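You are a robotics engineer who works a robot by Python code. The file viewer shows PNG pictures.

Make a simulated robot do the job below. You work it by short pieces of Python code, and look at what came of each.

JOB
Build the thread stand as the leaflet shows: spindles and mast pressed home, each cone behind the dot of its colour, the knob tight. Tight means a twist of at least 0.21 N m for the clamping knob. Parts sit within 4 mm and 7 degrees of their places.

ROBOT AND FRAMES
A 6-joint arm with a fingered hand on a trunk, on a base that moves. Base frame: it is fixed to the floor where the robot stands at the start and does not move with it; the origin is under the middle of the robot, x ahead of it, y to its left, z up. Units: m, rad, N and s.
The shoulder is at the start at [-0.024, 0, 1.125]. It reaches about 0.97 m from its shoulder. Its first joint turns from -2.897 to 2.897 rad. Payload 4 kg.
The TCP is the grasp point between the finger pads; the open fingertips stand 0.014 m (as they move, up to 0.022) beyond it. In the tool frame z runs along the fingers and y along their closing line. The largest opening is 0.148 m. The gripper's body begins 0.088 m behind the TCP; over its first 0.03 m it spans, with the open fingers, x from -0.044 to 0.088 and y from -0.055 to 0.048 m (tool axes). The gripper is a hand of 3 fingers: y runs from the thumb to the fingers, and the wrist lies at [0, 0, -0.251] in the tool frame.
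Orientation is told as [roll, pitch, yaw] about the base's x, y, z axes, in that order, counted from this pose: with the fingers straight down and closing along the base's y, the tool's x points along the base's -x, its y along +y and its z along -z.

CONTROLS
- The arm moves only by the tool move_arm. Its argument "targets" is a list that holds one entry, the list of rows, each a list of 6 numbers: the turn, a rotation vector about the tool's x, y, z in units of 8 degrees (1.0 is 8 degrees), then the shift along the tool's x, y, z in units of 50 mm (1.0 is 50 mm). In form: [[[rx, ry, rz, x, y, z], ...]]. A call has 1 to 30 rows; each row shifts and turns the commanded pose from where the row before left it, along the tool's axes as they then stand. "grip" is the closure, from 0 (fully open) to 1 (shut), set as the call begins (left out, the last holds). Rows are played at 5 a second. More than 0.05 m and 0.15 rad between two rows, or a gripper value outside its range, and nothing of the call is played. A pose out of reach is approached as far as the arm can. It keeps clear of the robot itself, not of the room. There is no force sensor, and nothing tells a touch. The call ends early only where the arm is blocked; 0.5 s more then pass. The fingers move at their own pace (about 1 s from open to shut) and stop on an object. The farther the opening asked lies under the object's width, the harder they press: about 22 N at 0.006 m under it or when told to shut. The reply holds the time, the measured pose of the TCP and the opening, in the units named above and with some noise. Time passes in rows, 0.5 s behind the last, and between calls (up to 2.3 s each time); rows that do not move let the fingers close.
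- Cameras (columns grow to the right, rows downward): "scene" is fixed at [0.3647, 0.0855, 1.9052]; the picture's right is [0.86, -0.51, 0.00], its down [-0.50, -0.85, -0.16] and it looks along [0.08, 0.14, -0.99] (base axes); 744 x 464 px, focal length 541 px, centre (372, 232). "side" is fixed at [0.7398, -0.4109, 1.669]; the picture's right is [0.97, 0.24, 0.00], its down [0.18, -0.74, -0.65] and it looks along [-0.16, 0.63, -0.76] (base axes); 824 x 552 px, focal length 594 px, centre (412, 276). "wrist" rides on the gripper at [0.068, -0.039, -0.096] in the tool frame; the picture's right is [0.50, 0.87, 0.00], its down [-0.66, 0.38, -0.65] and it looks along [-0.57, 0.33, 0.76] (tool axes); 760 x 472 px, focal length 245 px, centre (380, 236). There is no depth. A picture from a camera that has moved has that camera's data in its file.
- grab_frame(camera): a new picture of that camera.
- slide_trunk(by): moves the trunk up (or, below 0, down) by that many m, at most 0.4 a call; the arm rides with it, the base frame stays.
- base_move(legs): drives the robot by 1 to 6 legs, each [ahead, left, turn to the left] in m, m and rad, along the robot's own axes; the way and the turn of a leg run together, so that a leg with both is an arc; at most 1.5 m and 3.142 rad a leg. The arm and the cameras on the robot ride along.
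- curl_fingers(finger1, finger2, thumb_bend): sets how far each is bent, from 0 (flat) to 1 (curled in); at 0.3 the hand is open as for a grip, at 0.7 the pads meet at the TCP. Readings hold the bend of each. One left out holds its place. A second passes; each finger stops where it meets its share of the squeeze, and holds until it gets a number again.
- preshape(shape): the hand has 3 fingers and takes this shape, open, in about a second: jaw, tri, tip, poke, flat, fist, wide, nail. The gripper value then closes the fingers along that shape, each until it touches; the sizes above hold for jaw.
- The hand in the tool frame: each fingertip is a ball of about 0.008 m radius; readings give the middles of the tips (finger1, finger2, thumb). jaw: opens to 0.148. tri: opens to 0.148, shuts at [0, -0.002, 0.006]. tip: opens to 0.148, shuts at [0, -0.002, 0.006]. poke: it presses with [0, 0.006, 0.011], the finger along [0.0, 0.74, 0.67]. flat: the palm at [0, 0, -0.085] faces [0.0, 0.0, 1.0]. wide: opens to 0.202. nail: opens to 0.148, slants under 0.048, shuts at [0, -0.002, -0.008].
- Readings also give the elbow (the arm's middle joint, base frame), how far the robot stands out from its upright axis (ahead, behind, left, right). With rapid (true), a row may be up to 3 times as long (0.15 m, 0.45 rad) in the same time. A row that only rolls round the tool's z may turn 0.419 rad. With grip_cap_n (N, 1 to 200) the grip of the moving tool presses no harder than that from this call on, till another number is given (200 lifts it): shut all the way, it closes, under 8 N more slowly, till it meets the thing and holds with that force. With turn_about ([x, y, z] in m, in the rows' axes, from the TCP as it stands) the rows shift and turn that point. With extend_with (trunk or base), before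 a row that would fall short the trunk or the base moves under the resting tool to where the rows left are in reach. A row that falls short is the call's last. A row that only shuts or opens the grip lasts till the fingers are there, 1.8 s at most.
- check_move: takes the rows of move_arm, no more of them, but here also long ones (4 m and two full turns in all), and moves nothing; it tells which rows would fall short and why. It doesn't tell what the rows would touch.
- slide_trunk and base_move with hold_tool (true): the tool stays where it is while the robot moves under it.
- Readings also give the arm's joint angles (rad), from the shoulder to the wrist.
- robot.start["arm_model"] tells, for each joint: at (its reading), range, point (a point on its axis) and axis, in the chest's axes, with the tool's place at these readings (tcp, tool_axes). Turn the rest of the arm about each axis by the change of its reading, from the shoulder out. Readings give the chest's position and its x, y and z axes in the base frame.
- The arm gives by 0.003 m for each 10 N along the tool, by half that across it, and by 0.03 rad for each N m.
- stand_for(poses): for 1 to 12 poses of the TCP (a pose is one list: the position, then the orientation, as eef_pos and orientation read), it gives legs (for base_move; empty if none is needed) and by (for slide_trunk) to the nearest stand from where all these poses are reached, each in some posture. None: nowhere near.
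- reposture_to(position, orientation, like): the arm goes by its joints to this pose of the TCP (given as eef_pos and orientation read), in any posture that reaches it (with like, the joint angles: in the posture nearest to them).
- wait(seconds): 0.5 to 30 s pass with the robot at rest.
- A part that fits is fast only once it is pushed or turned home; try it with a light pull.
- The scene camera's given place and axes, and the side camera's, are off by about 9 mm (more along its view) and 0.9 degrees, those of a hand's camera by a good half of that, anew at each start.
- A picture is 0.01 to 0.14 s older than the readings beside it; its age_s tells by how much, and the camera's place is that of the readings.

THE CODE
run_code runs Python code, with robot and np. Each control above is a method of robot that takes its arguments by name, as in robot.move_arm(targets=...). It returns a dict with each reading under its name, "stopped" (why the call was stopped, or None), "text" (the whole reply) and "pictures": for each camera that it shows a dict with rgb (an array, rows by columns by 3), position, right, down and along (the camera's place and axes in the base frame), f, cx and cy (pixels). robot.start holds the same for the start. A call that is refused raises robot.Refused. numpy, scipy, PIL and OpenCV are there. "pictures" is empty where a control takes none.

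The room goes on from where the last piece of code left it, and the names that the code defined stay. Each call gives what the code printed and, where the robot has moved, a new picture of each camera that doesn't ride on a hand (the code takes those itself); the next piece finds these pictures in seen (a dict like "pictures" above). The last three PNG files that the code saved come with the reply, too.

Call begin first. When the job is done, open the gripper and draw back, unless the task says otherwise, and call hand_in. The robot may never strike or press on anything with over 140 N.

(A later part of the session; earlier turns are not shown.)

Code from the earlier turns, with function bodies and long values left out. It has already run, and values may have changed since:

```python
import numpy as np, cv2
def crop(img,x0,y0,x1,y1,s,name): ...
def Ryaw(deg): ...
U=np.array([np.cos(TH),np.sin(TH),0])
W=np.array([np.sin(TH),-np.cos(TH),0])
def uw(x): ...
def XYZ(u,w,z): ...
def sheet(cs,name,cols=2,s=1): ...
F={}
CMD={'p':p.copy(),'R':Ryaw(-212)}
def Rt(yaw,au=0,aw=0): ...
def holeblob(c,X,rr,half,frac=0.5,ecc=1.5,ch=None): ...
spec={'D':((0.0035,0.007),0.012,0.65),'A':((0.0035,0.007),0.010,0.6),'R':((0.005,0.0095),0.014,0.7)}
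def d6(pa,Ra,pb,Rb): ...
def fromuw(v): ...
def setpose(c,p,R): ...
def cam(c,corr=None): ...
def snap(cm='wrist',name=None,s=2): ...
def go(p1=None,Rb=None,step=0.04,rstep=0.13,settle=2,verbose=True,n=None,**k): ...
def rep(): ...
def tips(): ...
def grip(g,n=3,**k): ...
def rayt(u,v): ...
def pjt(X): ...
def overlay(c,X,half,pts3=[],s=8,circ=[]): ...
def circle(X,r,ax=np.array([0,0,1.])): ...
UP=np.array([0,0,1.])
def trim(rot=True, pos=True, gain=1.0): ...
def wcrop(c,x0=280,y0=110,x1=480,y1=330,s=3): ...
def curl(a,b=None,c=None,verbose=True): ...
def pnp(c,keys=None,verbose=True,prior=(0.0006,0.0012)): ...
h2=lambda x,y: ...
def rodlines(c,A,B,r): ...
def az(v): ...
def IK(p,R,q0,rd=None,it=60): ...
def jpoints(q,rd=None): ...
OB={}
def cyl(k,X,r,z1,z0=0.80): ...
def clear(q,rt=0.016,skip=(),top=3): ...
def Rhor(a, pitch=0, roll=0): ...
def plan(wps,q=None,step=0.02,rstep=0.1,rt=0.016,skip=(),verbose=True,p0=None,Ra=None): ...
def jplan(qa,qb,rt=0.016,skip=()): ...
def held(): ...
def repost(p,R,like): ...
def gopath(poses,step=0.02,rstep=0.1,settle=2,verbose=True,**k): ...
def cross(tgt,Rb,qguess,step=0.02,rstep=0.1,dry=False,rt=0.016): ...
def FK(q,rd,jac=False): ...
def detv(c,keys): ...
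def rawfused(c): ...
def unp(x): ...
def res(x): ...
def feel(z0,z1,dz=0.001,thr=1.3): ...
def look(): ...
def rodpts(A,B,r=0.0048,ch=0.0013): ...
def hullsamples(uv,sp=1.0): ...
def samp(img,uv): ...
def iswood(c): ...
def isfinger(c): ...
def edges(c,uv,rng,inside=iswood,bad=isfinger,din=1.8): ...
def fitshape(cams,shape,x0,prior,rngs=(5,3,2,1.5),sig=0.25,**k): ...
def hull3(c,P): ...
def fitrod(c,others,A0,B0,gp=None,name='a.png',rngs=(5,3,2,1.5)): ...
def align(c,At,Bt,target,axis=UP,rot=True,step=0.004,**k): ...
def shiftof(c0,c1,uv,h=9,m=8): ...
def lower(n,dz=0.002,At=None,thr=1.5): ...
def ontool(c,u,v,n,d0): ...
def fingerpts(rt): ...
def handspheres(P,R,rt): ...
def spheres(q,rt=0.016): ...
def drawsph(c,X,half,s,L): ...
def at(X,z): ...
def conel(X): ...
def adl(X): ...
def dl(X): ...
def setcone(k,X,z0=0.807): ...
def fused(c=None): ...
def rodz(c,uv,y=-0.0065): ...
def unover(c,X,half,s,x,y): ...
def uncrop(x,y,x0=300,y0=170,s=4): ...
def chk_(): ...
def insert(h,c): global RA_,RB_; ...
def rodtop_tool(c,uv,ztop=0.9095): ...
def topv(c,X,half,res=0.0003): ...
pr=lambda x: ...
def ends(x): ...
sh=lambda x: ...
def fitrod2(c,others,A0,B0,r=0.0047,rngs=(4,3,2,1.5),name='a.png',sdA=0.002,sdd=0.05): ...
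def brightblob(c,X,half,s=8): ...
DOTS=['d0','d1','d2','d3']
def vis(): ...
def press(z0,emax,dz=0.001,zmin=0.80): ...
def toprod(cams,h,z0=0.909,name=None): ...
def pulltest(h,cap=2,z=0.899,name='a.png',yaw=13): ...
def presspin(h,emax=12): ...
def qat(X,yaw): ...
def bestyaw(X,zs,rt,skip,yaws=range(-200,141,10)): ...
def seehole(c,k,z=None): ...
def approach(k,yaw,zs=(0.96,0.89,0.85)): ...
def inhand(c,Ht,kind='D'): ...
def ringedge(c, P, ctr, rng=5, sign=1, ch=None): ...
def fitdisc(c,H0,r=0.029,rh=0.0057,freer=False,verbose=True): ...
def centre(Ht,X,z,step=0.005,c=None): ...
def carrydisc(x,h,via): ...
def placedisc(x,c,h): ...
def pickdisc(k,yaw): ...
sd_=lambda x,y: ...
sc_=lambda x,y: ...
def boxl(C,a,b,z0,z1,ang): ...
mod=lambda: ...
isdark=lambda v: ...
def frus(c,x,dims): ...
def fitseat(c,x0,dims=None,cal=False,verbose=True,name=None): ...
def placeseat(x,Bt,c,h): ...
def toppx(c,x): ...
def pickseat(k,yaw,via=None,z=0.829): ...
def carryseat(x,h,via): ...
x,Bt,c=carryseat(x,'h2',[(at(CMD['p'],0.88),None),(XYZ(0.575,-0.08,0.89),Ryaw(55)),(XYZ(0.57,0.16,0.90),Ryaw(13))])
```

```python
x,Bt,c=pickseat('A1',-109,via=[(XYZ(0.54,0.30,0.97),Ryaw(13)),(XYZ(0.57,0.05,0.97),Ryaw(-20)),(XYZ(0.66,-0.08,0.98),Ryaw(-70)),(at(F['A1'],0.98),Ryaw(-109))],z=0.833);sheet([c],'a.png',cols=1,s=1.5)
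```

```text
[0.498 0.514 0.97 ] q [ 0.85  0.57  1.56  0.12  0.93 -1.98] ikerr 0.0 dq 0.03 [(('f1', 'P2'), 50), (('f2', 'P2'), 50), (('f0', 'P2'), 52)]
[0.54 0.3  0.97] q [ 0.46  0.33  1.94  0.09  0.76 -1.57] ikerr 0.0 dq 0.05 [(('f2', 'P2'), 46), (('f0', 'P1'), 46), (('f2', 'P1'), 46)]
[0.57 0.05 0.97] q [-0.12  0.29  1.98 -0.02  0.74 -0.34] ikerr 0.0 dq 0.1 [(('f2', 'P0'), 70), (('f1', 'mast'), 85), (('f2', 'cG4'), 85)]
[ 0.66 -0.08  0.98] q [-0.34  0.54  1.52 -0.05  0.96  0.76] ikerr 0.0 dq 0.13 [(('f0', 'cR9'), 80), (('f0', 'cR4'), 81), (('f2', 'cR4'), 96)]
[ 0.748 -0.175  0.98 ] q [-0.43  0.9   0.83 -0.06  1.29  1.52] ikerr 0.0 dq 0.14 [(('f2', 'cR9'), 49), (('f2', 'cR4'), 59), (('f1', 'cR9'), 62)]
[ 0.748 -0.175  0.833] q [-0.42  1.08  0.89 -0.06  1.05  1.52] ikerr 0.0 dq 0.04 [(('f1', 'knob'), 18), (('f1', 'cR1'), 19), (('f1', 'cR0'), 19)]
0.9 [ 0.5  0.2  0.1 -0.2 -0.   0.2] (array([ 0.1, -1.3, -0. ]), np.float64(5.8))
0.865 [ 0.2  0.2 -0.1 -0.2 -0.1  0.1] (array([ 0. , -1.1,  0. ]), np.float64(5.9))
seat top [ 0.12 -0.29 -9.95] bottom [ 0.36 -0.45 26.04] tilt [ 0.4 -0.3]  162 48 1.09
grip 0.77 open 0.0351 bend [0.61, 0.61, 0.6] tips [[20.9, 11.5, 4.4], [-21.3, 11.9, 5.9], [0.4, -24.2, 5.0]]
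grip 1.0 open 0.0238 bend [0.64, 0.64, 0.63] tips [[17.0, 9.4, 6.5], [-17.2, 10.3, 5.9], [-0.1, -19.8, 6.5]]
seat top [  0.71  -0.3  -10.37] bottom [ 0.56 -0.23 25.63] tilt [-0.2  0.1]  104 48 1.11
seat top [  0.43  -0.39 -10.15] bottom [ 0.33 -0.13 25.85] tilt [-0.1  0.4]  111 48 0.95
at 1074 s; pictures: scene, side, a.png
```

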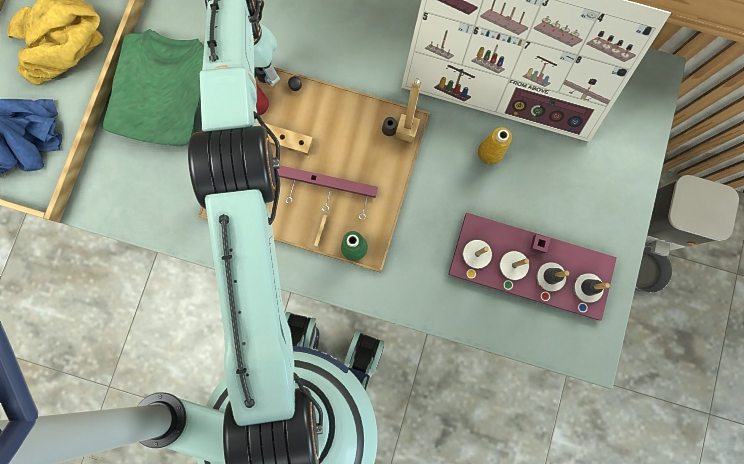

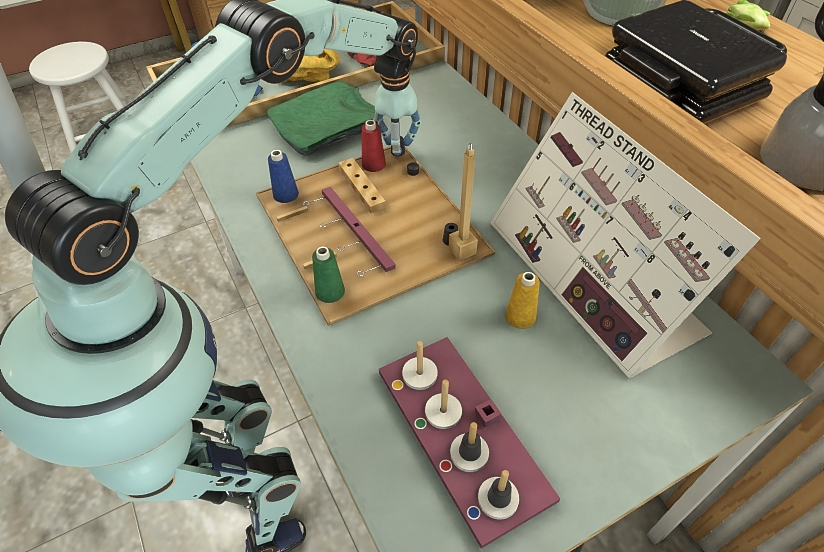

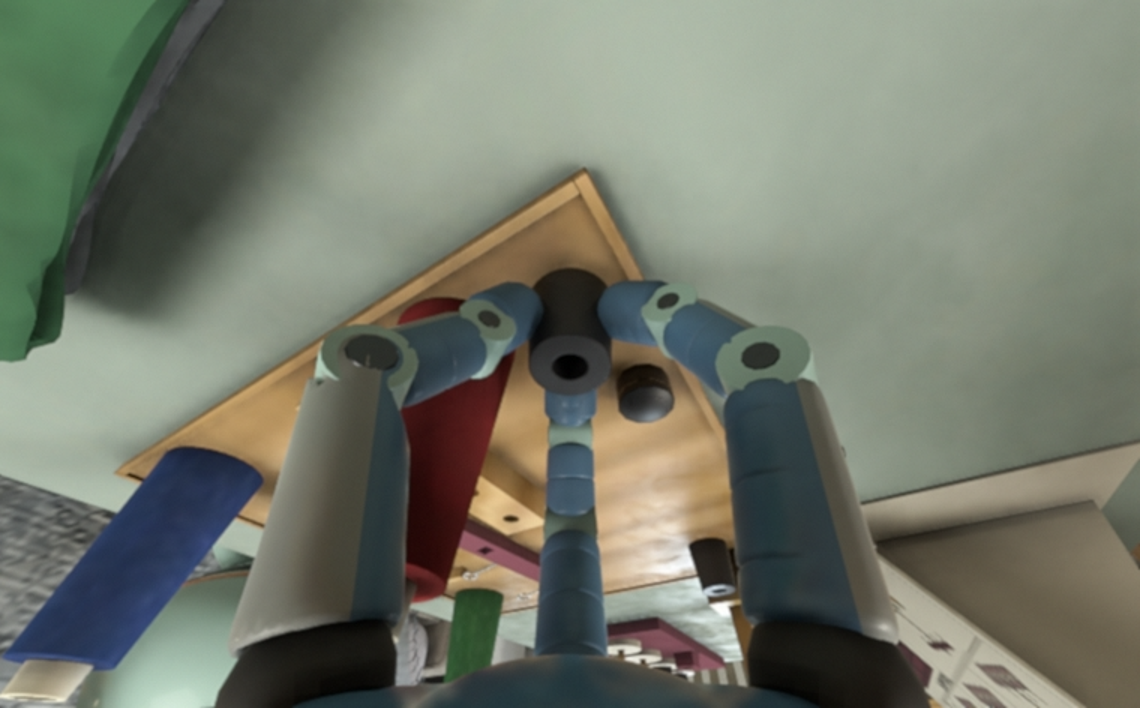

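```python
def carryseat(x,h,via):
    wp=via+[(XYZ(0.54,0.27,0.96),Ryaw(13)),(at(F[h],0.96),Ryaw(13))]
    plan(wp,rt=0.021)
    gopath(wp[:2],step=0.02,verbose=False)
    if len(via)>2: gopath(wp[2:len(via)],step=0.022,rstep=0.13,verbose=False)
    x,Bt=fitseat(snap(),x);assert x[2]<-0.005
    gopath(wp[len(via):],step=0.022);c,e=vis();x,Bt=fitseat(c,x);assert x[2]<-0.005
    return x,Bt,c
x,Bt,c=carryseat(x,'h1',[(at(CMD['p'],0.95),None),(XYZ(0.72,-0.08,0.95),Ryaw(-90)),(XYZ(0.62,0.02,0.94),Ryaw(-30)),(XYZ(0.56,0.16,0.95),Ryaw(13))])
placeseat(x,Bt,c,'h1')
```

```text
[ 0.748 -0.175  0.95 ] q [-0.43  0.93  0.86 -0.06  1.23  1.52] ikerr 0.0 dq 0.03 [(('f1', 'cR2'), 21), (('f1', 'cR3'), 21), (('f2', 'cR2'), 22)]
[ 0.72 -0.08  0.95] q [-0.31  0.72  1.26 -0.05  1.03  1.07] ikerr 0.0 dq 0.1 [(('f2', 'cR9'), 34), (('f2', 'cR4'), 36), (('f1', 'cR4'), 47)]
[0.62 0.02 0.94] q [-0.17  0.45  1.81 -0.03  0.75 -0.11] ikerr 0.0 dq 0.11 [(('f2', 'cR4'), 73), (('f2', 'cR9'), 75), (('f2', 'cR3'), 82)]
[0.56 0.16 0.95] q [ 0.14  0.31  2.03  0.03  0.67 -1.21] ikerr 0.0 dq 0.14 [(('f1', 'mast'), 68), (('f0', 'cG4'), 84), (('f0', 'cG9'), 87)]
[0.54 0.27 0.96] q [ 0.4   0.32  1.99  0.08  0.71 -1.51] ikerr 0.0 dq 0.05 [(('f2', 'P0'), 75), (('f0', 'cG4'), 87), (('f0', 'cG9'), 89)]
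[0.501 0.438 0.96 ] q [ 0.75  0.46  1.78  0.12  0.81 -1.88] ikerr 0.0 dq 0.05 [(('f2', 'P0'), 36), (('f0', 'P0'), 36), (('f2', 'P1'), 36)]
seat top [  0.29  -0.05 -10.38] bottom [ 0.5  -0.73 25.61] tilt [ 0.3 -1.1]  84 48 1.14
at [0.4984 0.4374 0.9584] err [-2.3 -1.1 -1.6] [ 0.07 -0.12 -0.25] open 0.0224
seat top [  0.49  -0.92 -10.29] bottom [ 0.57 -0.38 25.71] tilt [0.1 0.9]  87 48 1.25
z 0.9407 off [-0.03 -0.1 ] err [-2.  -1.2 -2.8  0.1 -0.2 -0.3]
z 0.939 off [-0.11 -0.11] err [-2.1 -1.3 -2.   0.1 -0.2 -0.3]
   top moved [-0.   0.   0.1]
z 0.9351 off [-0.11 -0.14] err [-2.2 -1.4 -2.   0.1 -0.2 -0.3]
   top moved [-0.  0.  0.]
z 0.9321 off [0.19 0.85] err [-2.1 -0.6 -2.1  0.1 -0.2 -0.3]
   top moved [-0.   0.1  0. ]
z 0.9281 off [-0.1 -0.3] err [-2.2 -0.9 -1.8  0.1 -0.1 -0.3]
   top moved [-0.4  1.   0. ]
z 0.92 off [ 0.77 -0.59] err [-1.4 -1.5 -2.5  0.1 -0.2 -0.3]
   top moved [-0.2  0.8 -0.1]
z 0.911 off [-0.33  0.  ] err [-1.7 -1.5 -2.2  0.1 -0.2 -0.3]
   top moved [ 0.7  0.5 -0.4]
z 0.8959 off [ 0.18 -0.18] err [-1.6 -1.6 -2.   0.1 -0.1 -0.3]
z 0.8755 off [0.02 0.08] err [-1.5 -1.6 -2.2  0.1 -0.2 -0.3]
z 0.8579 off [-0.19  0.22] err [-1.7 -1.3 -2.   0.2 -0.2 -0.3]
z 0.8516 off [-0.29  0.35] err [-2.  -1.  -1.3  0.1 -0.1 -0.3]
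grip 0.72 open 0.0411 bend [0.59, 0.59, 0.59] tips [[25.2, 15.2, 5.8], [-25.4, 15.0, 5.7], [0.5, -28.8, 5.5]]
at [0.5007 0.4387 0.9531] err [-2.5 -1.1 -1.9] [ 0.06 -0.14 -0.27] open 0.0413
at 1099 s; pictures: scene, side, b.png
```

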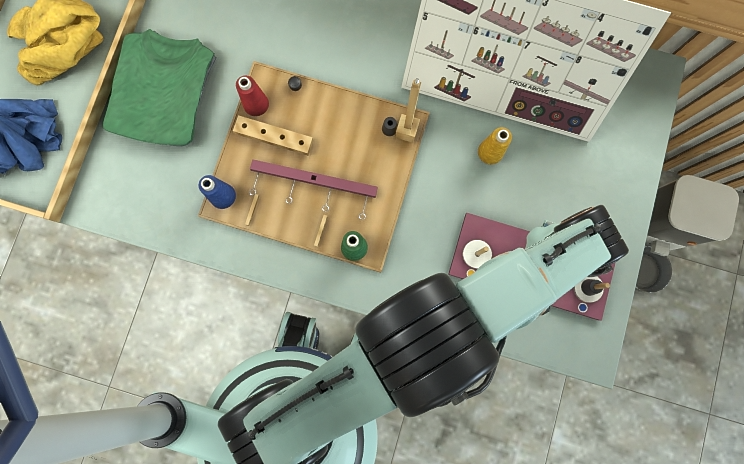

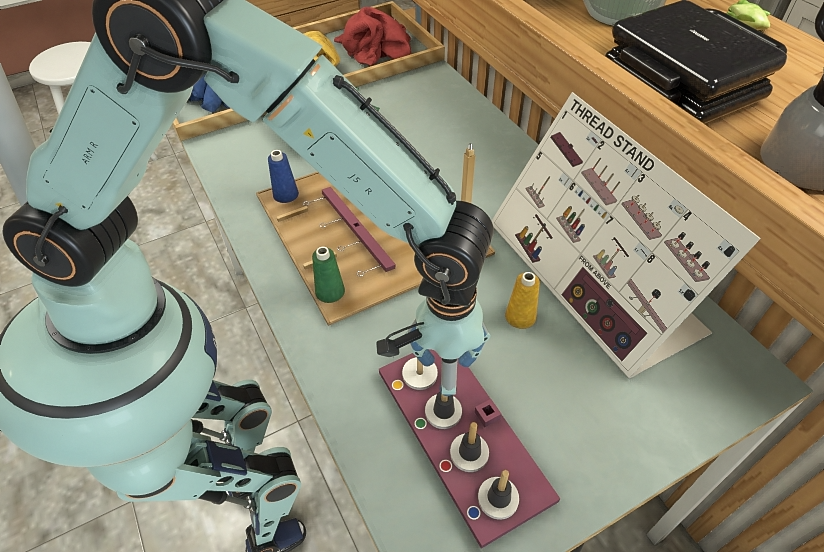

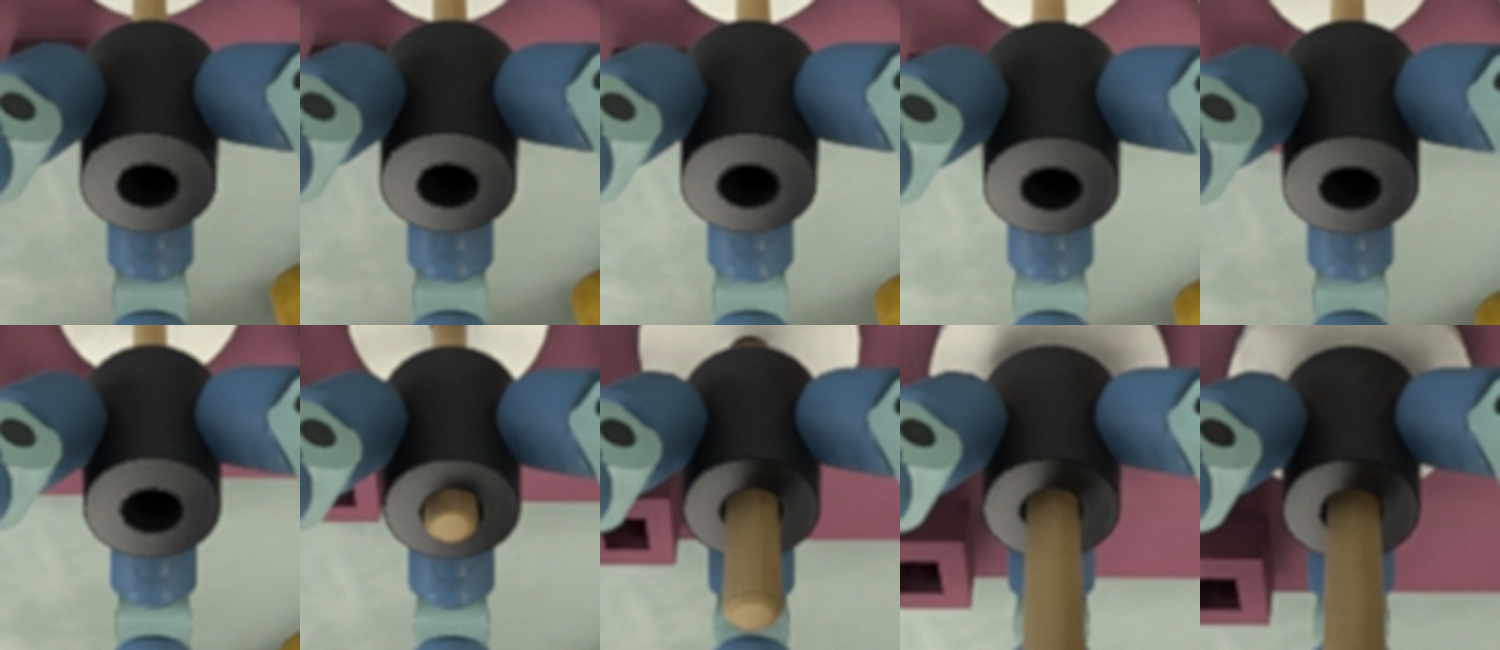

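```python
_hs=handspheres
def handspheres(P,R,rt): return _hs(P,R,rt)+[('palm',P+R@np.array([0,0,z]),0.047) for z in (-0.125,)]+[('palm',P+R@np.array([0.035*np.cos(a),0.035*np.sin(a),-0.099]),0.012) for a in np.radians(np.arange(0,360,30))]
R3=Rt(-17,au=-18);G3=at(F['A3'],0.827)-W*0.007-R3[:,2]*0.006
wp=[(at(CMD['p'],0.97),None),(XYZ(0.54,0.30,0.97),Ryaw(13)),(XYZ(0.57,0.10,0.97),Ryaw(0)),(XYZ(0.66,0.03,0.95),R3),(G3-R3[:,2]*0.10-W*0.01,R3),(G3-R3[:,2]*0.04,R3),(G3,R3)]
plan(wp,rt=0.0275,skip=('A3',))
gopath(wp[:5],step=0.028,grip=0.735);trim(gain=0.7)
go(G3-R3[:,2]*0.05,R3,step=0.012);trim(gain=0.6)
c=snap();b=seehole(c,'A3');print(None if b is None else np.round(uw(b[0]-F['A3'])*1000,1))
C=F['M'];ang=0.04
mod=lambda:boxl(C,0.014,0.014,0.847,1.045,ang)+boxl(C,0.038,0.038,0.807,0.847,ang)
tp=[circle(G3+R3@np.array([0.0275*np.cos(a),0.0275*np.sin(a),0.006]),0.008) for a in np.radians([30,150,270])]
sheet([overlay(c,F['A3'],110,mod()+tp+[circle(F['A3'],0.013)],s=5)],'a.png',cols=1)
```

```text
[0.503 0.44  0.97 ] q [ 0.75  0.45  1.76  0.12  0.84 -1.88] ikerr 0.0 dq 0.04 [(('f0', 'P1'), 50), (('f2', 'P1'), 51), (('f1', 'P1'), 52)]
[0.54 0.3  0.97] q [ 0.46  0.33  1.94  0.09  0.76 -1.57] ikerr 0.0 dq 0.04 [(('f2', 'P1'), 46), (('f0', 'P0'), 46), (('f2', 'P0'), 47)]
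[0.57 0.1  0.97] q [-0.    0.28  1.99 -0.    0.73 -0.82] ikerr 0.0 dq 0.07 [(('f2', 'P0'), 70), (('f1', 'mast'), 78), (('f2', 'cG4'), 94)]
[0.66 0.03 0.95] q [-0.28  0.57  1.59 -0.41  0.98  0.  ] ikerr 0.0 dq 0.17 [(('f1', 'mast'), 70), (('palm', 'mast'), 89), (('hand', 'mast'), 97)]
[0.713 0.065 0.928] q [-0.2   0.7   1.4  -0.4   1.01 -0.1 ] ikerr 0.0 dq 0.05 [(('f1', 'mast'), 58), (('f2', 'mast'), 60), (('palm', 'mast'), 63)]
[0.713 0.094 0.871] q [-0.15  0.79  1.43 -0.43  0.89 -0.09] ikerr 0.0 dq 0.03 [(('f1', 'mblk5'), 25), (('f2', 'mblk0'), 27), (('f1', 'mblk3'), 29)]
[0.713 0.106 0.833] q [-0.13  0.85  1.42 -0.45  0.83 -0.08] ikerr 0.0 dq 0.02 [(('f1', 'mblk5'), 4), (('f2', 'mblk0'), 8), (('f0', 'table'), 11)]
at [0.7129 0.0646 0.9272] err [-0.1 -0.5 -0.7] [ 0.29 -0.07 -0.23] open 0.0391
at [0.7122 0.0903 0.88  ] err [-0.8 -0.3 -0.2] [ 0.27 -0.04 -0.29] open 0.0391
[-0.5 -0.1 -0. ]
at 1106 s; pictures: scene, side, a.png
```

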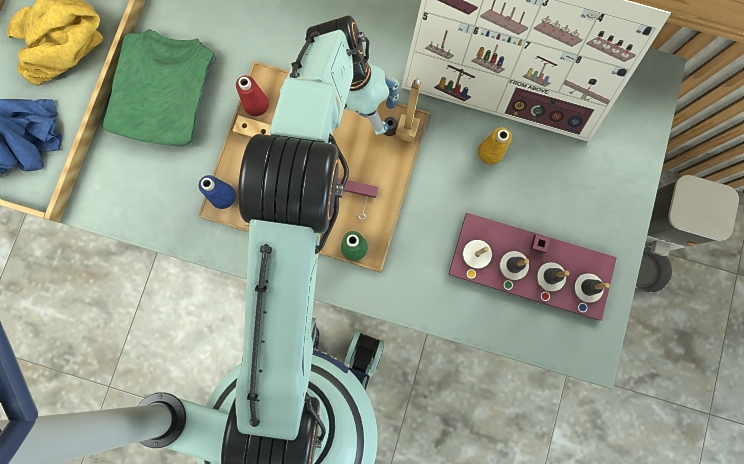

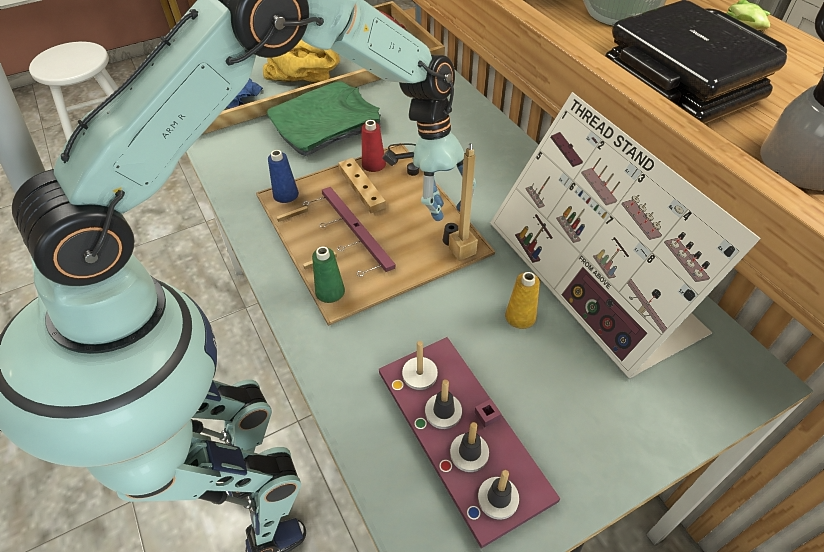

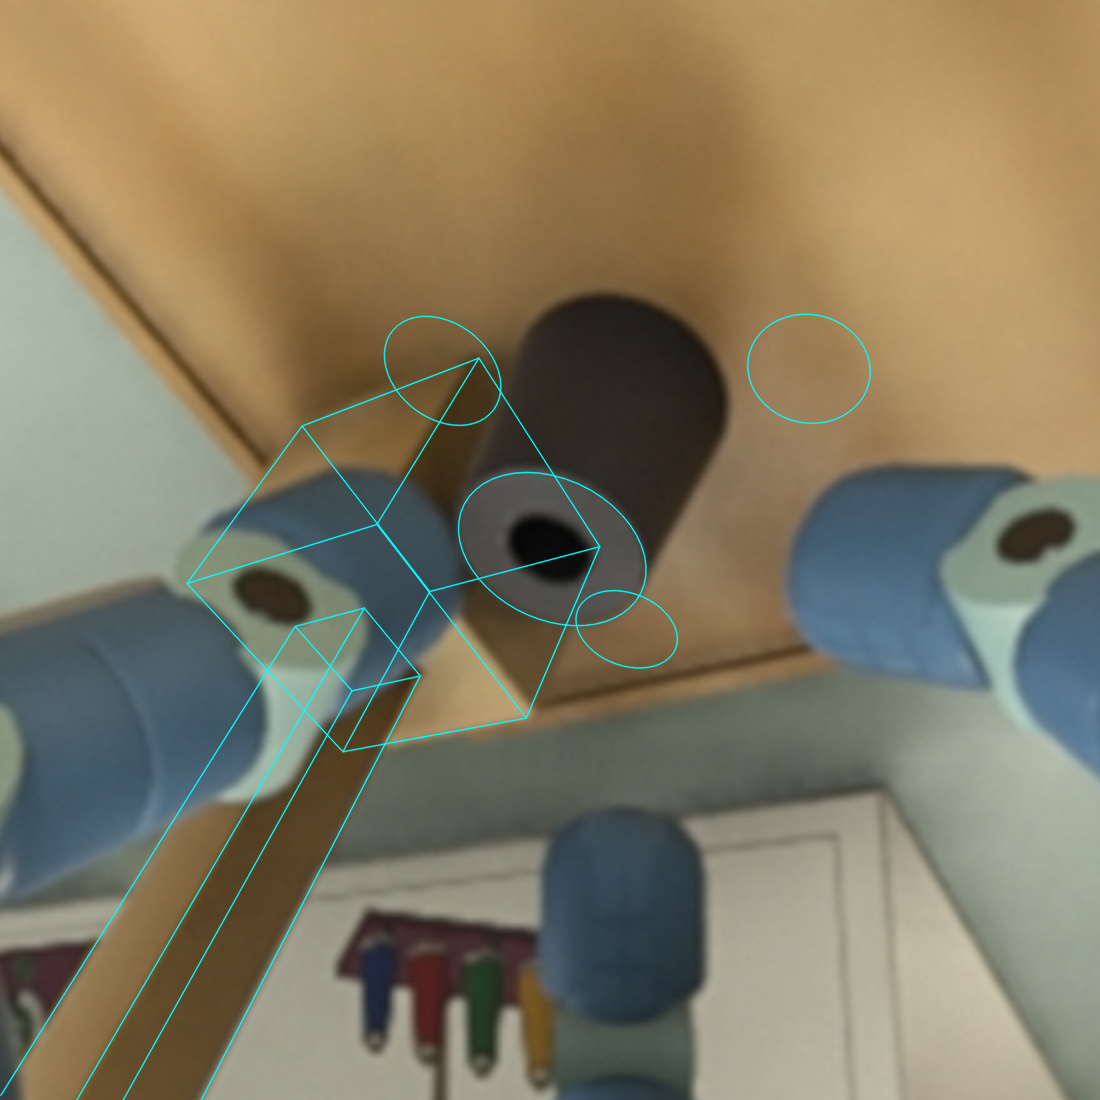

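```python
grip(0.715,n=3)
go(G3-R3[:,2]*0.02-U*0.0004,R3,step=0.008);trim(gain=0.5);go(G3-U*0.0004,R3,step=0.004);ca=snap()
grip(1.0,n=12,grip_cap_n=5);cb=snap()
sheet([wcrop(k_,280,140,480,320,4) for k_ in (ca,cb)],'a.png')
```

```text
grip 0.715 open 0.0415 bend [0.58, 0.59, 0.59] tips [[25.8, 14.9, 5.6], [-25.3, 14.0, 6.3], [-0.7, -29.1, 5.9]]
at [0.7126 0.0985 0.8521] err [ 0.  -1.3  0.4] [-0.24  0.05  0.35] open 0.0415
at [0.7126 0.1066 0.8326] err [ 0.1  0.6 -0.1] [-0.26  0.07  0.36] open 0.0415
grip 1.0 open 0.0232 bend [0.65, 0.64, 0.63] tips [[16.1, 9.3, 5.6], [-17.2, 10.4, 6.6], [0.0, -20.8, 6.0]]
at 1112 s; pictures: scene, side, a.png
```

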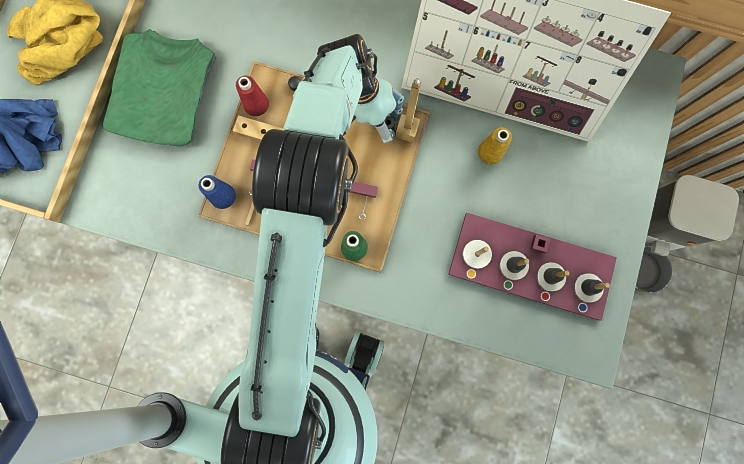

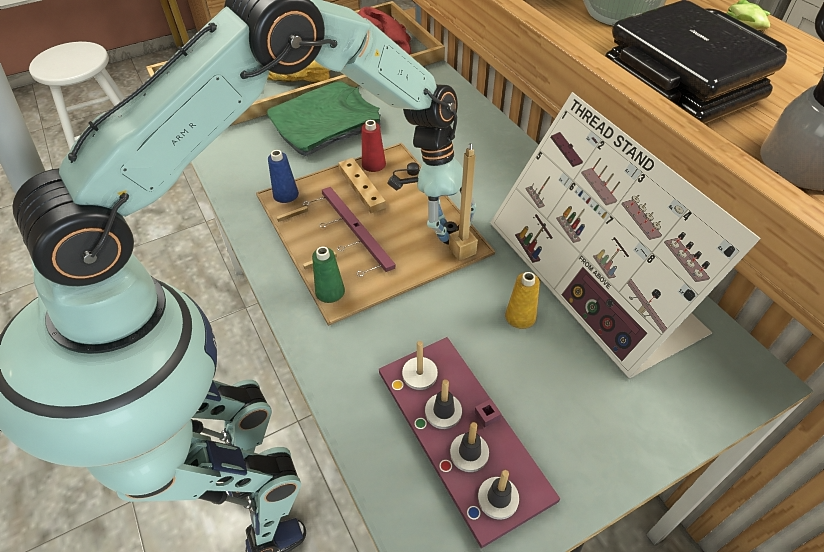

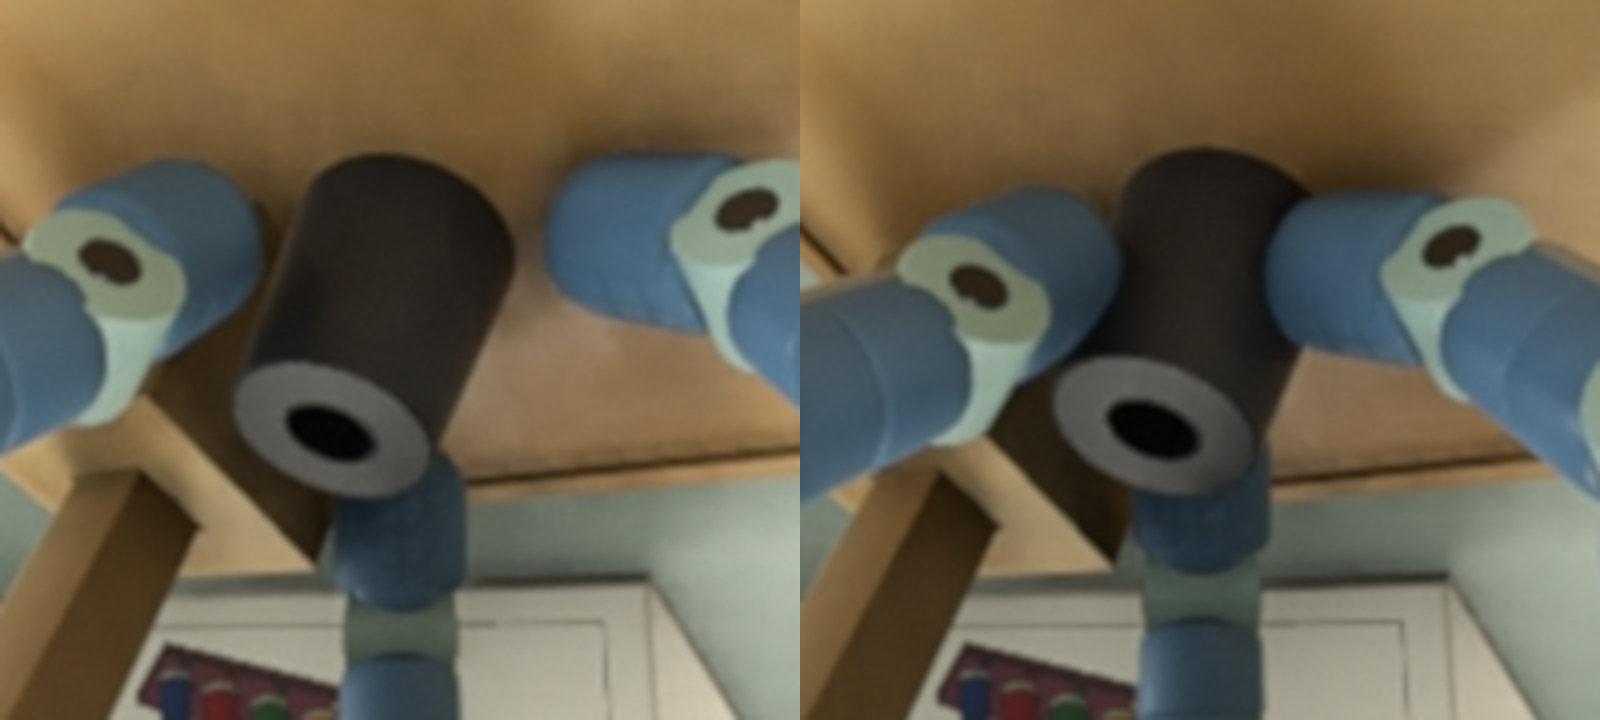

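```python
P3=CMD['p'].copy()
go(P3+UP*0.005-W*0.006,step=0.003,verbose=False)
go(P3+UP*0.005-W*0.085-U*0.03,step=0.008);c=snap();p,R=c['tool']
d_=R.T@(-UP);Xg=F['A3']+UP*0.005-W*0.088-U*0.03
b=holeblob(c,Xg,*spec['A']);print(None if b is None else uw(b[0]))
x,Bt=fitseat(c,np.r_[R.T@((Xg if b is None else b[0])-p),d_[:2]/d_[2]/10],name='a.png')
ax=R@np.array([x[3]*10,x[4]*10,1]);print('axis in world',np.degrees(uw(ax/np.linalg.norm(ax)))[:2],uw(p+R@Bt))
```

```text
at [0.6836 0.0204 0.8368] err [ 1.  -0.6 -0.9] [-0.19  0.17  0.32] open 0.0231
None
seat top [-3.53 -3.68 -9.72] bottom [ 3.73  1.53 25.15] tilt [11.9  8.6]  89 48 1.6
axis in world [1.5926 3.8713] [0.6831 0.0249 0.8118]
at 1116 s; pictures: scene, side, a.png
```

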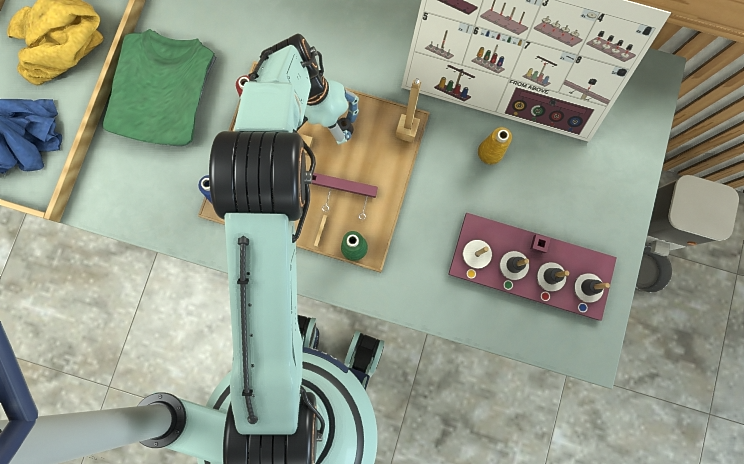

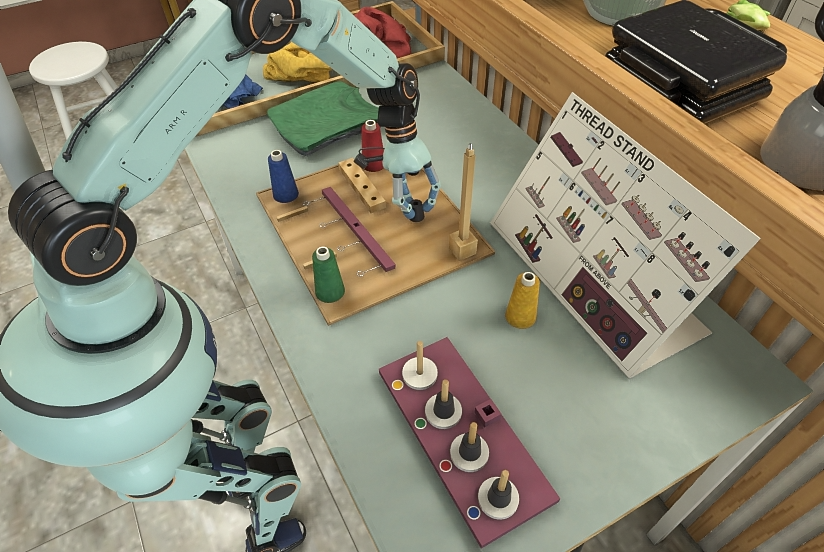

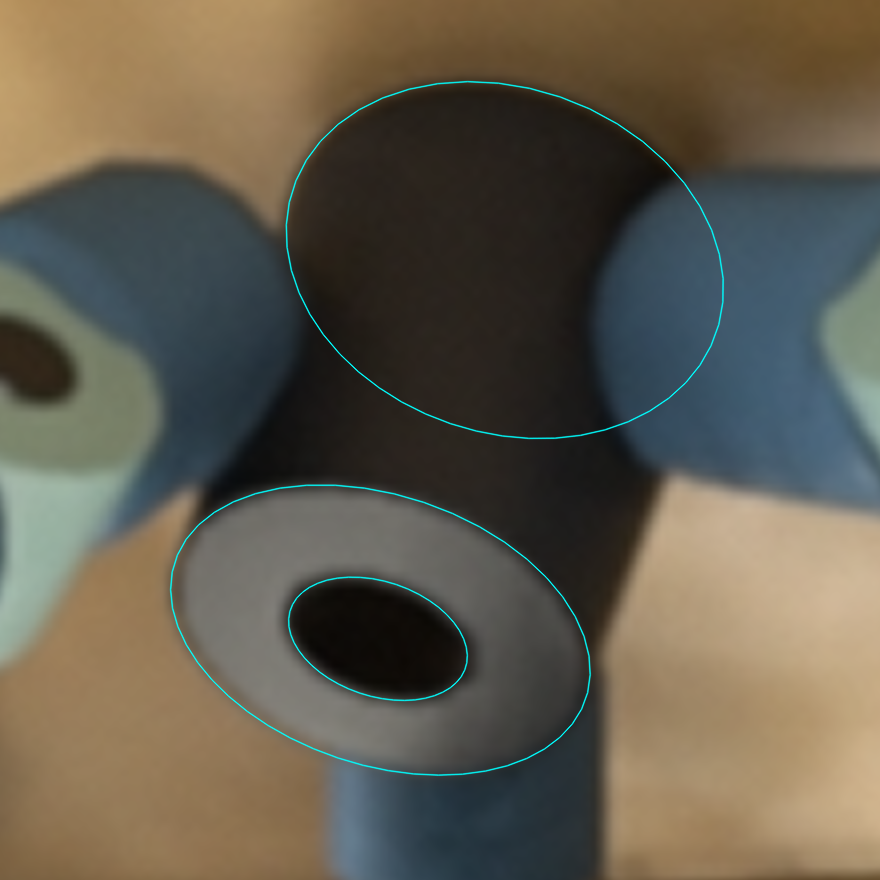

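```python
go(CMD['p']-UP*0.0045,step=0.002);grip(0.70,n=5)
go(CMD['p']-R3[:,2]*0.02+UP*0.03,step=0.01,verbose=False)
F['A3']=XYZ(0.683,0.024,0.8428)
go(at(F['A3'],0.885),Ryaw(13),step=0.01,rstep=0.1);c=snap();p,R=c['tool'];b=seehole(c,'A3')
print(None if b is None else uw(b[0]));crop(c['rgb'],280,110,480,290,4,'a.png')
```

```text
at [0.6837 0.0204 0.8333] err [ 1.1 -0.6  0.1] [-0.18  0.12  0.31] open 0.0231
grip 0.7 open 0.0436 bend [0.58, 0.58, 0.58] tips [[26.7, 15.4, 5.8], [-27.0, 14.8, 6.1], [-0.3, -32.1, 6.1]]
at [0.6838 0.0232 0.884 ] err [ 0.8 -0.8 -1. ] [-0.23  0.21 -0.25] open 0.0436
[0.6829 0.0254 0.8428]
at 1123 s; pictures: scene, side, a.png
```

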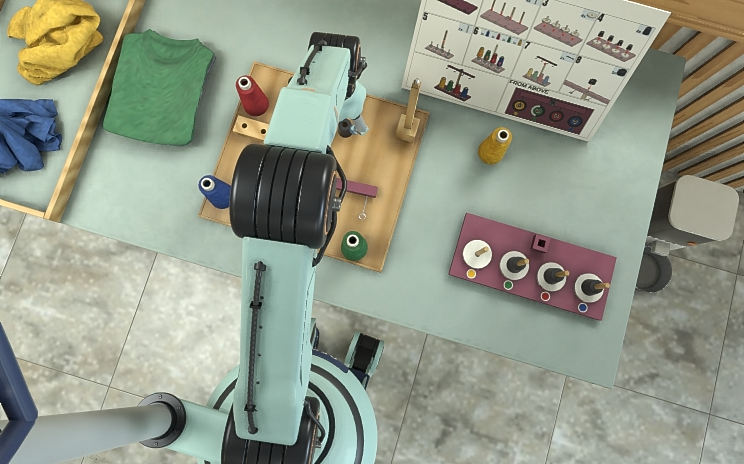

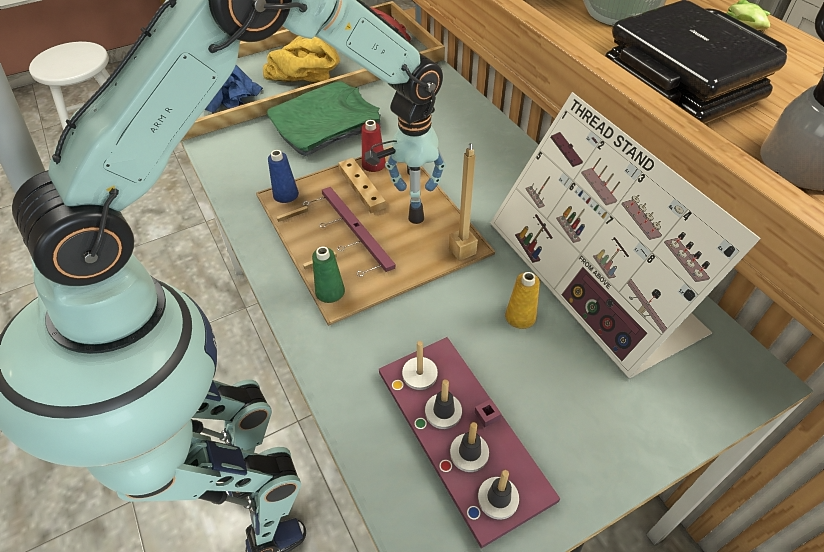

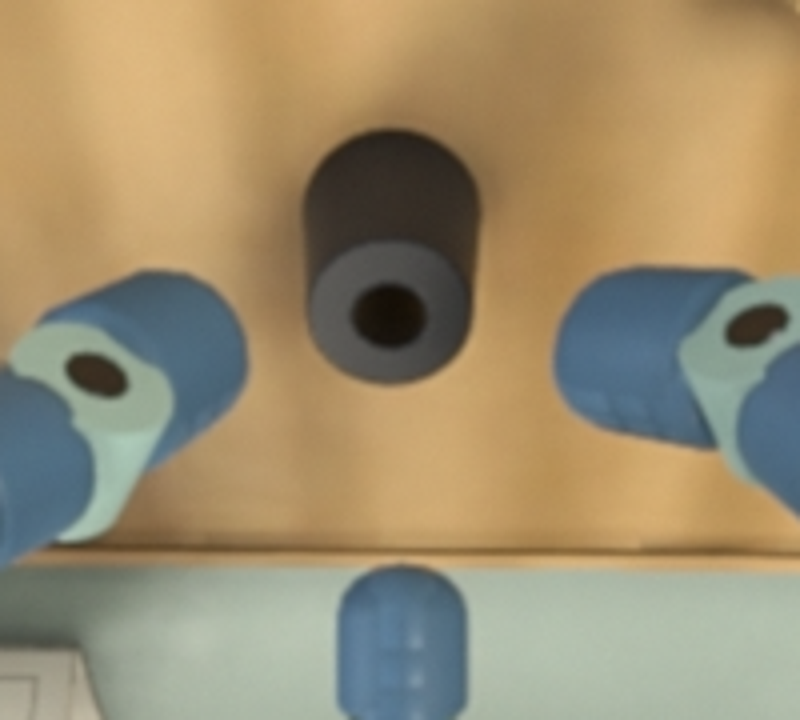

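```python
F['A3']=b[0];k='A3';trim(gain=0.7)
go(at(F[k],0.829),Ryaw(13),step=0.008,verbose=False);c=snap();p,R=c['tool'];x,Bt=fitseat(c,R.T@(F[k]-p))
if np.linalg.norm(Bt[:2])>0.0008: go(CMD['p']+R@np.r_[Bt[:2],0],verbose=False);x[:2]-=Bt[:2]
grip(0.77,n=3);grip(1.0,n=9,grip_cap_n=5);x,Bt=fitseat(snap(),x)
go(CMD['p']+UP*0.012,step=0.004,verbose=False);c=snap();x,Bt=fitseat(c,x);OB.pop(k,None)
x,Bt,c=carryseat(x,'h0',[(at(CMD['p'],0.88),None),(XYZ(0.59,0.05,0.89),None),(XYZ(0.56,0.16,0.91),Ryaw(13))])
placeseat(x,Bt,c,'h0')
```

```text
seat top [  0.01   0.95 -13.41] bottom [ 0.28  0.8  22.59] tilt [ 0.4 -0.2]  157 48 1.67
grip 0.77 open 0.0334 bend [0.61, 0.61, 0.61] tips [[20.9, 11.8, 6.2], [-20.5, 12.1, 5.6], [0.3, -25.4, 6.2]]
grip 1.0 open 0.0268 bend [0.63, 0.63, 0.63] tips [[19.5, 11.3, 6.4], [-18.2, 11.0, 5.5], [-0.3, -21.5, 6.2]]
seat top [  0.78   0.03 -14.25] bottom [ 1.16  0.08 21.75] tilt [0.6 0.1]  107 48 1.17
seat top [  0.65   0.12 -14.1 ] bottom [ 1.02  0.16 21.9 ] tilt [0.6 0.1]  112 48 1.07
[0.683 0.025 0.88 ] q [-0.14  0.68  1.57 -0.03  0.76 -0.89] ikerr 0.0 dq 0.04 [(('f0', 'table'), 47), (('f2', 'table'), 47), (('f1', 'table'), 47)]
[0.59 0.05 0.89] q [-0.11  0.48  1.95 -0.03  0.58 -0.92] ikerr 0.0 dq 0.08 [(('f2', 'bar10'), 56), (('f0', 'bar8'), 56), (('f0', 'bar9'), 56)]
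[0.56 0.16 0.91] q [ 0.14  0.39  2.04  0.03  0.57 -1.21] ikerr 0.0 dq 0.05 [(('f2', 'bar11'), 59), (('f0', 'bar9'), 59), (('f0', 'bar10'), 59)]
[0.54 0.27 0.96] q [ 0.4   0.32  1.99  0.08  0.71 -1.51] ikerr 0.0 dq 0.04 [(('f0', 'cG4'), 69), (('f0', 'cG9'), 73), (('f2', 'P0'), 75)]
[0.502 0.361 0.96 ] q [ 0.62  0.35  1.95  0.12  0.73 -1.75] ikerr 0.0 dq 0.05 [(('f2', 'P0'), 36), (('f1', 'P0'), 39), (('f0', 'P0'), 39)]
seat top [  1.31  -0.12 -14.22] bottom [ 0.91  0.26 21.78] tilt [-0.6  0.6]  108 48 1.04
at [0.5024 0.3604 0.959 ] err [ 0.7 -0.1 -1. ] [-0.04  0.09  0.2 ] open 0.0272
seat top [  1.22  -0.13 -14.47] bottom [ 0.74  0.38 21.52] tilt [-0.8  0.8]  107 48 1.15
z 0.9378 off [-0.68 -0.46] err [ 1.   0.3 -0.6 -0.1  0.1  0.2]
z 0.9337 off [0.04 0.06] err [ 1.   0.3 -1.  -0.2  0.1  0.2]
   top moved [-0.5  0.4  0.4]
z 0.9311 off [0.05 0.19] err [ 1.1  0.5 -0.9 -0.1  0.1  0.2]
   top moved [-0.6  0.4  0.4]
z 0.9275 off [0.1  0.24] err [ 1.2  0.8 -1.3 -0.1  0.1  0.2]
   top moved [-0.5  0.3  0.3]
z 0.9238 off [-0.17 -0.71] err [ 1.   0.  -1.1 -0.1  0.1  0.2]
   top moved [-0.6  0.4  0.4]
z 0.9167 off [0.35 0.72] err [ 1.4  0.8 -0.9 -0.1  0.   0.2]
   top moved [-0.6  0.4  0.4]
z 0.9068 off [ 0.09 -0.11] err [ 1.5  0.7 -0.6 -0.2  0.1  0.2]
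   top moved [-0.6  0.4  0.5]
z 0.8918 off [0.15 0.03] err [ 1.6  0.7 -0.3 -0.1  0.1  0.2]
z 0.8714 off [-0.13 -0.41] err [ 1.5  0.3 -0.5 -0.1  0.   0.2]
z 0.8524 off [-0.19 -0.26] err [ 1.3  0.  -1.6 -0.2  0.   0.2]
z 0.8478 off [-0.06 -0.12] err [ 1.3 -0.1 -0.5 -0.2  0.1  0.2]
grip 0.72 open 0.042 bend [0.59, 0.59, 0.59] tips [[25.5, 15.3, 6.7], [-24.6, 15.6, 6.7], [0.0, -29.5, 5.3]]
at [0.5018 0.3606 0.9548] err [ 1.  -0.6 -0.2] [-0.18  0.14  0.16] open 0.042
at 1151 s; pictures: scene, side, b.png
```

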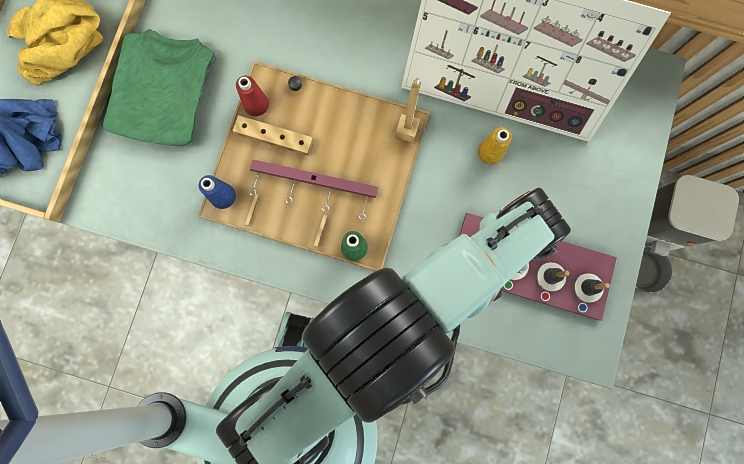

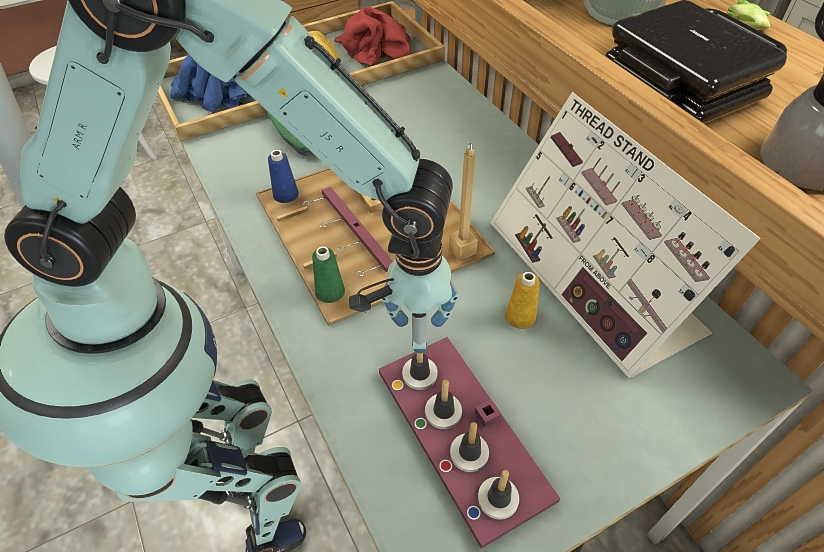

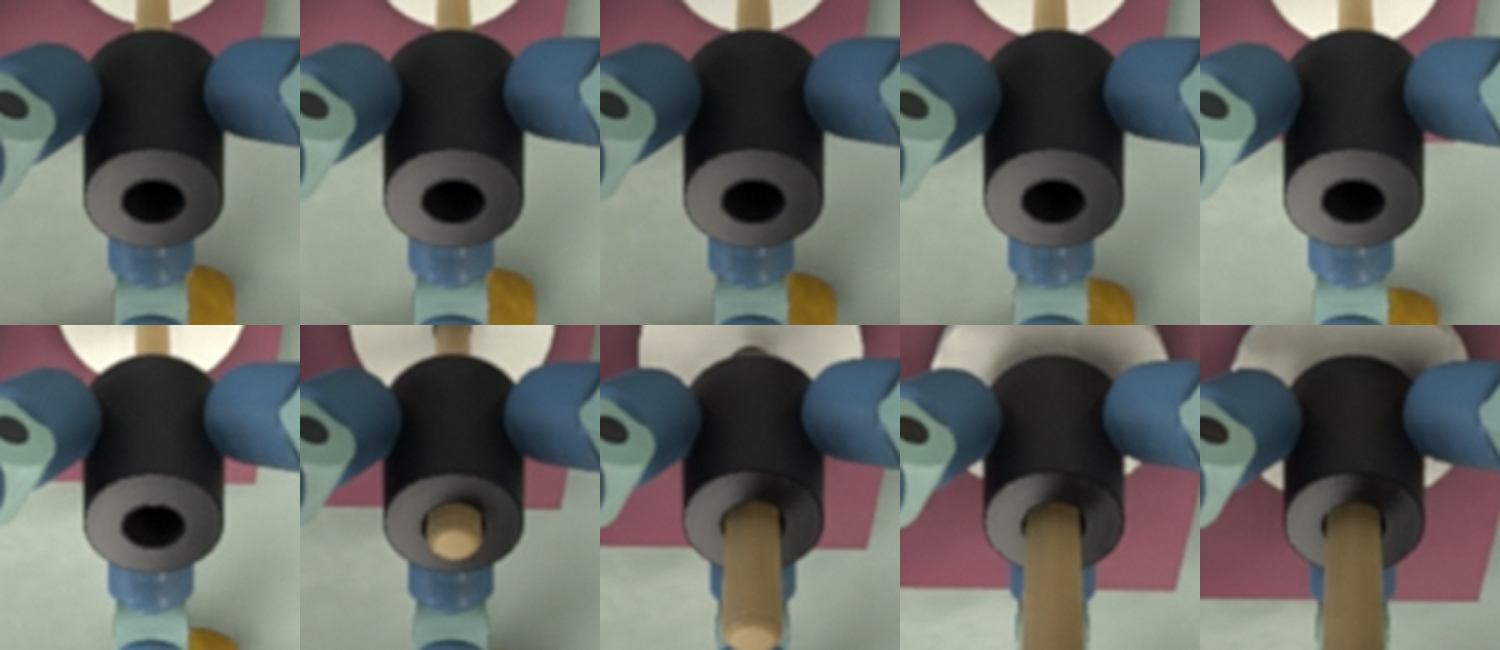

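```python
grip(0.45,n=2)
SK=XYZ(0.556,0.479,0.836);KV=[]
wp=[(XYZ(0.51,0.37,0.97),None),(XYZ(0.575,0.479,0.945),Ryaw(13)),(XYZ(0.575,0.50,0.945),Ryaw(-77)),(XYZ(0.575,0.479,0.94),Ryaw(-167)),(XYZ(0.60,0.479,0.90),Ryaw(-167))]
plan(wp,rt=0.049)
go(*wp[0],verbose=False)
for w_ in wp[1:]:
    go(*w_,step=0.02,rstep=0.14,settle=3,verbose=False);KV.append(pnp(snap(),DOTS))
mod=lambda:boxl(SK,0.03,0.03,0.8172,0.836,-0.013)+boxl(SK,0.015,0.015,0.836,0.836,-0.013)[:1]
sheet([overlay(k_,SK,40,mod(),s=6) for k_ in KV],'a.png',cols=2)
```

```text
grip 0.45 open 0.0809 bend [0.48, 0.48, 0.48] tips [[42.0, 23.8, 6.5], [-42.1, 23.8, 5.4], [0.4, -48.9, 5.9]]
[0.51 0.37 0.97] q [ 0.63  0.36  1.9   0.11  0.77 -1.75] ikerr 0.0 dq 0.06 [(('f2', 'P1'), 52), (('f0', 'P0'), 55), (('f2', 'P0'), 65)]
[0.575 0.479 0.945] q [ 0.71  0.67  1.43  0.11  0.94 -1.82] ikerr 0.0 dq 0.08 [(('f0', 'P0'), 37), (('f2', 'P1'), 39), (('f2', 'P2'), 42)]
[0.575 0.5   0.945] q [ 0.74  0.7   1.36  0.11  0.98 -0.27] ikerr 0.0 dq 0.1 [(('f2', 'P2'), 31), (('f2', 'P1'), 45), (('f0', 'P1'), 49)]
[0.575 0.479 0.94 ] q [0.71 0.67 1.43 0.11 0.93 1.32] ikerr 0.0 dq 0.1 [(('f1', 'P2'), 30), (('f1', 'P1'), 41), (('f2', 'P1'), 42)]
[0.6   0.479 0.9  ] q [0.68 0.78 1.35 0.11 0.91 1.35] ikerr 0.0 dq 0.04 [(('f1', 'P2'), 39), (('f1', 'P1'), 41), (('f1', 'sock'), 49)]
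pnp: nothing
pnp: nothing
pnp: nothing
pnp: nothing
at 1162 s; pictures: scene, side, a.png
```

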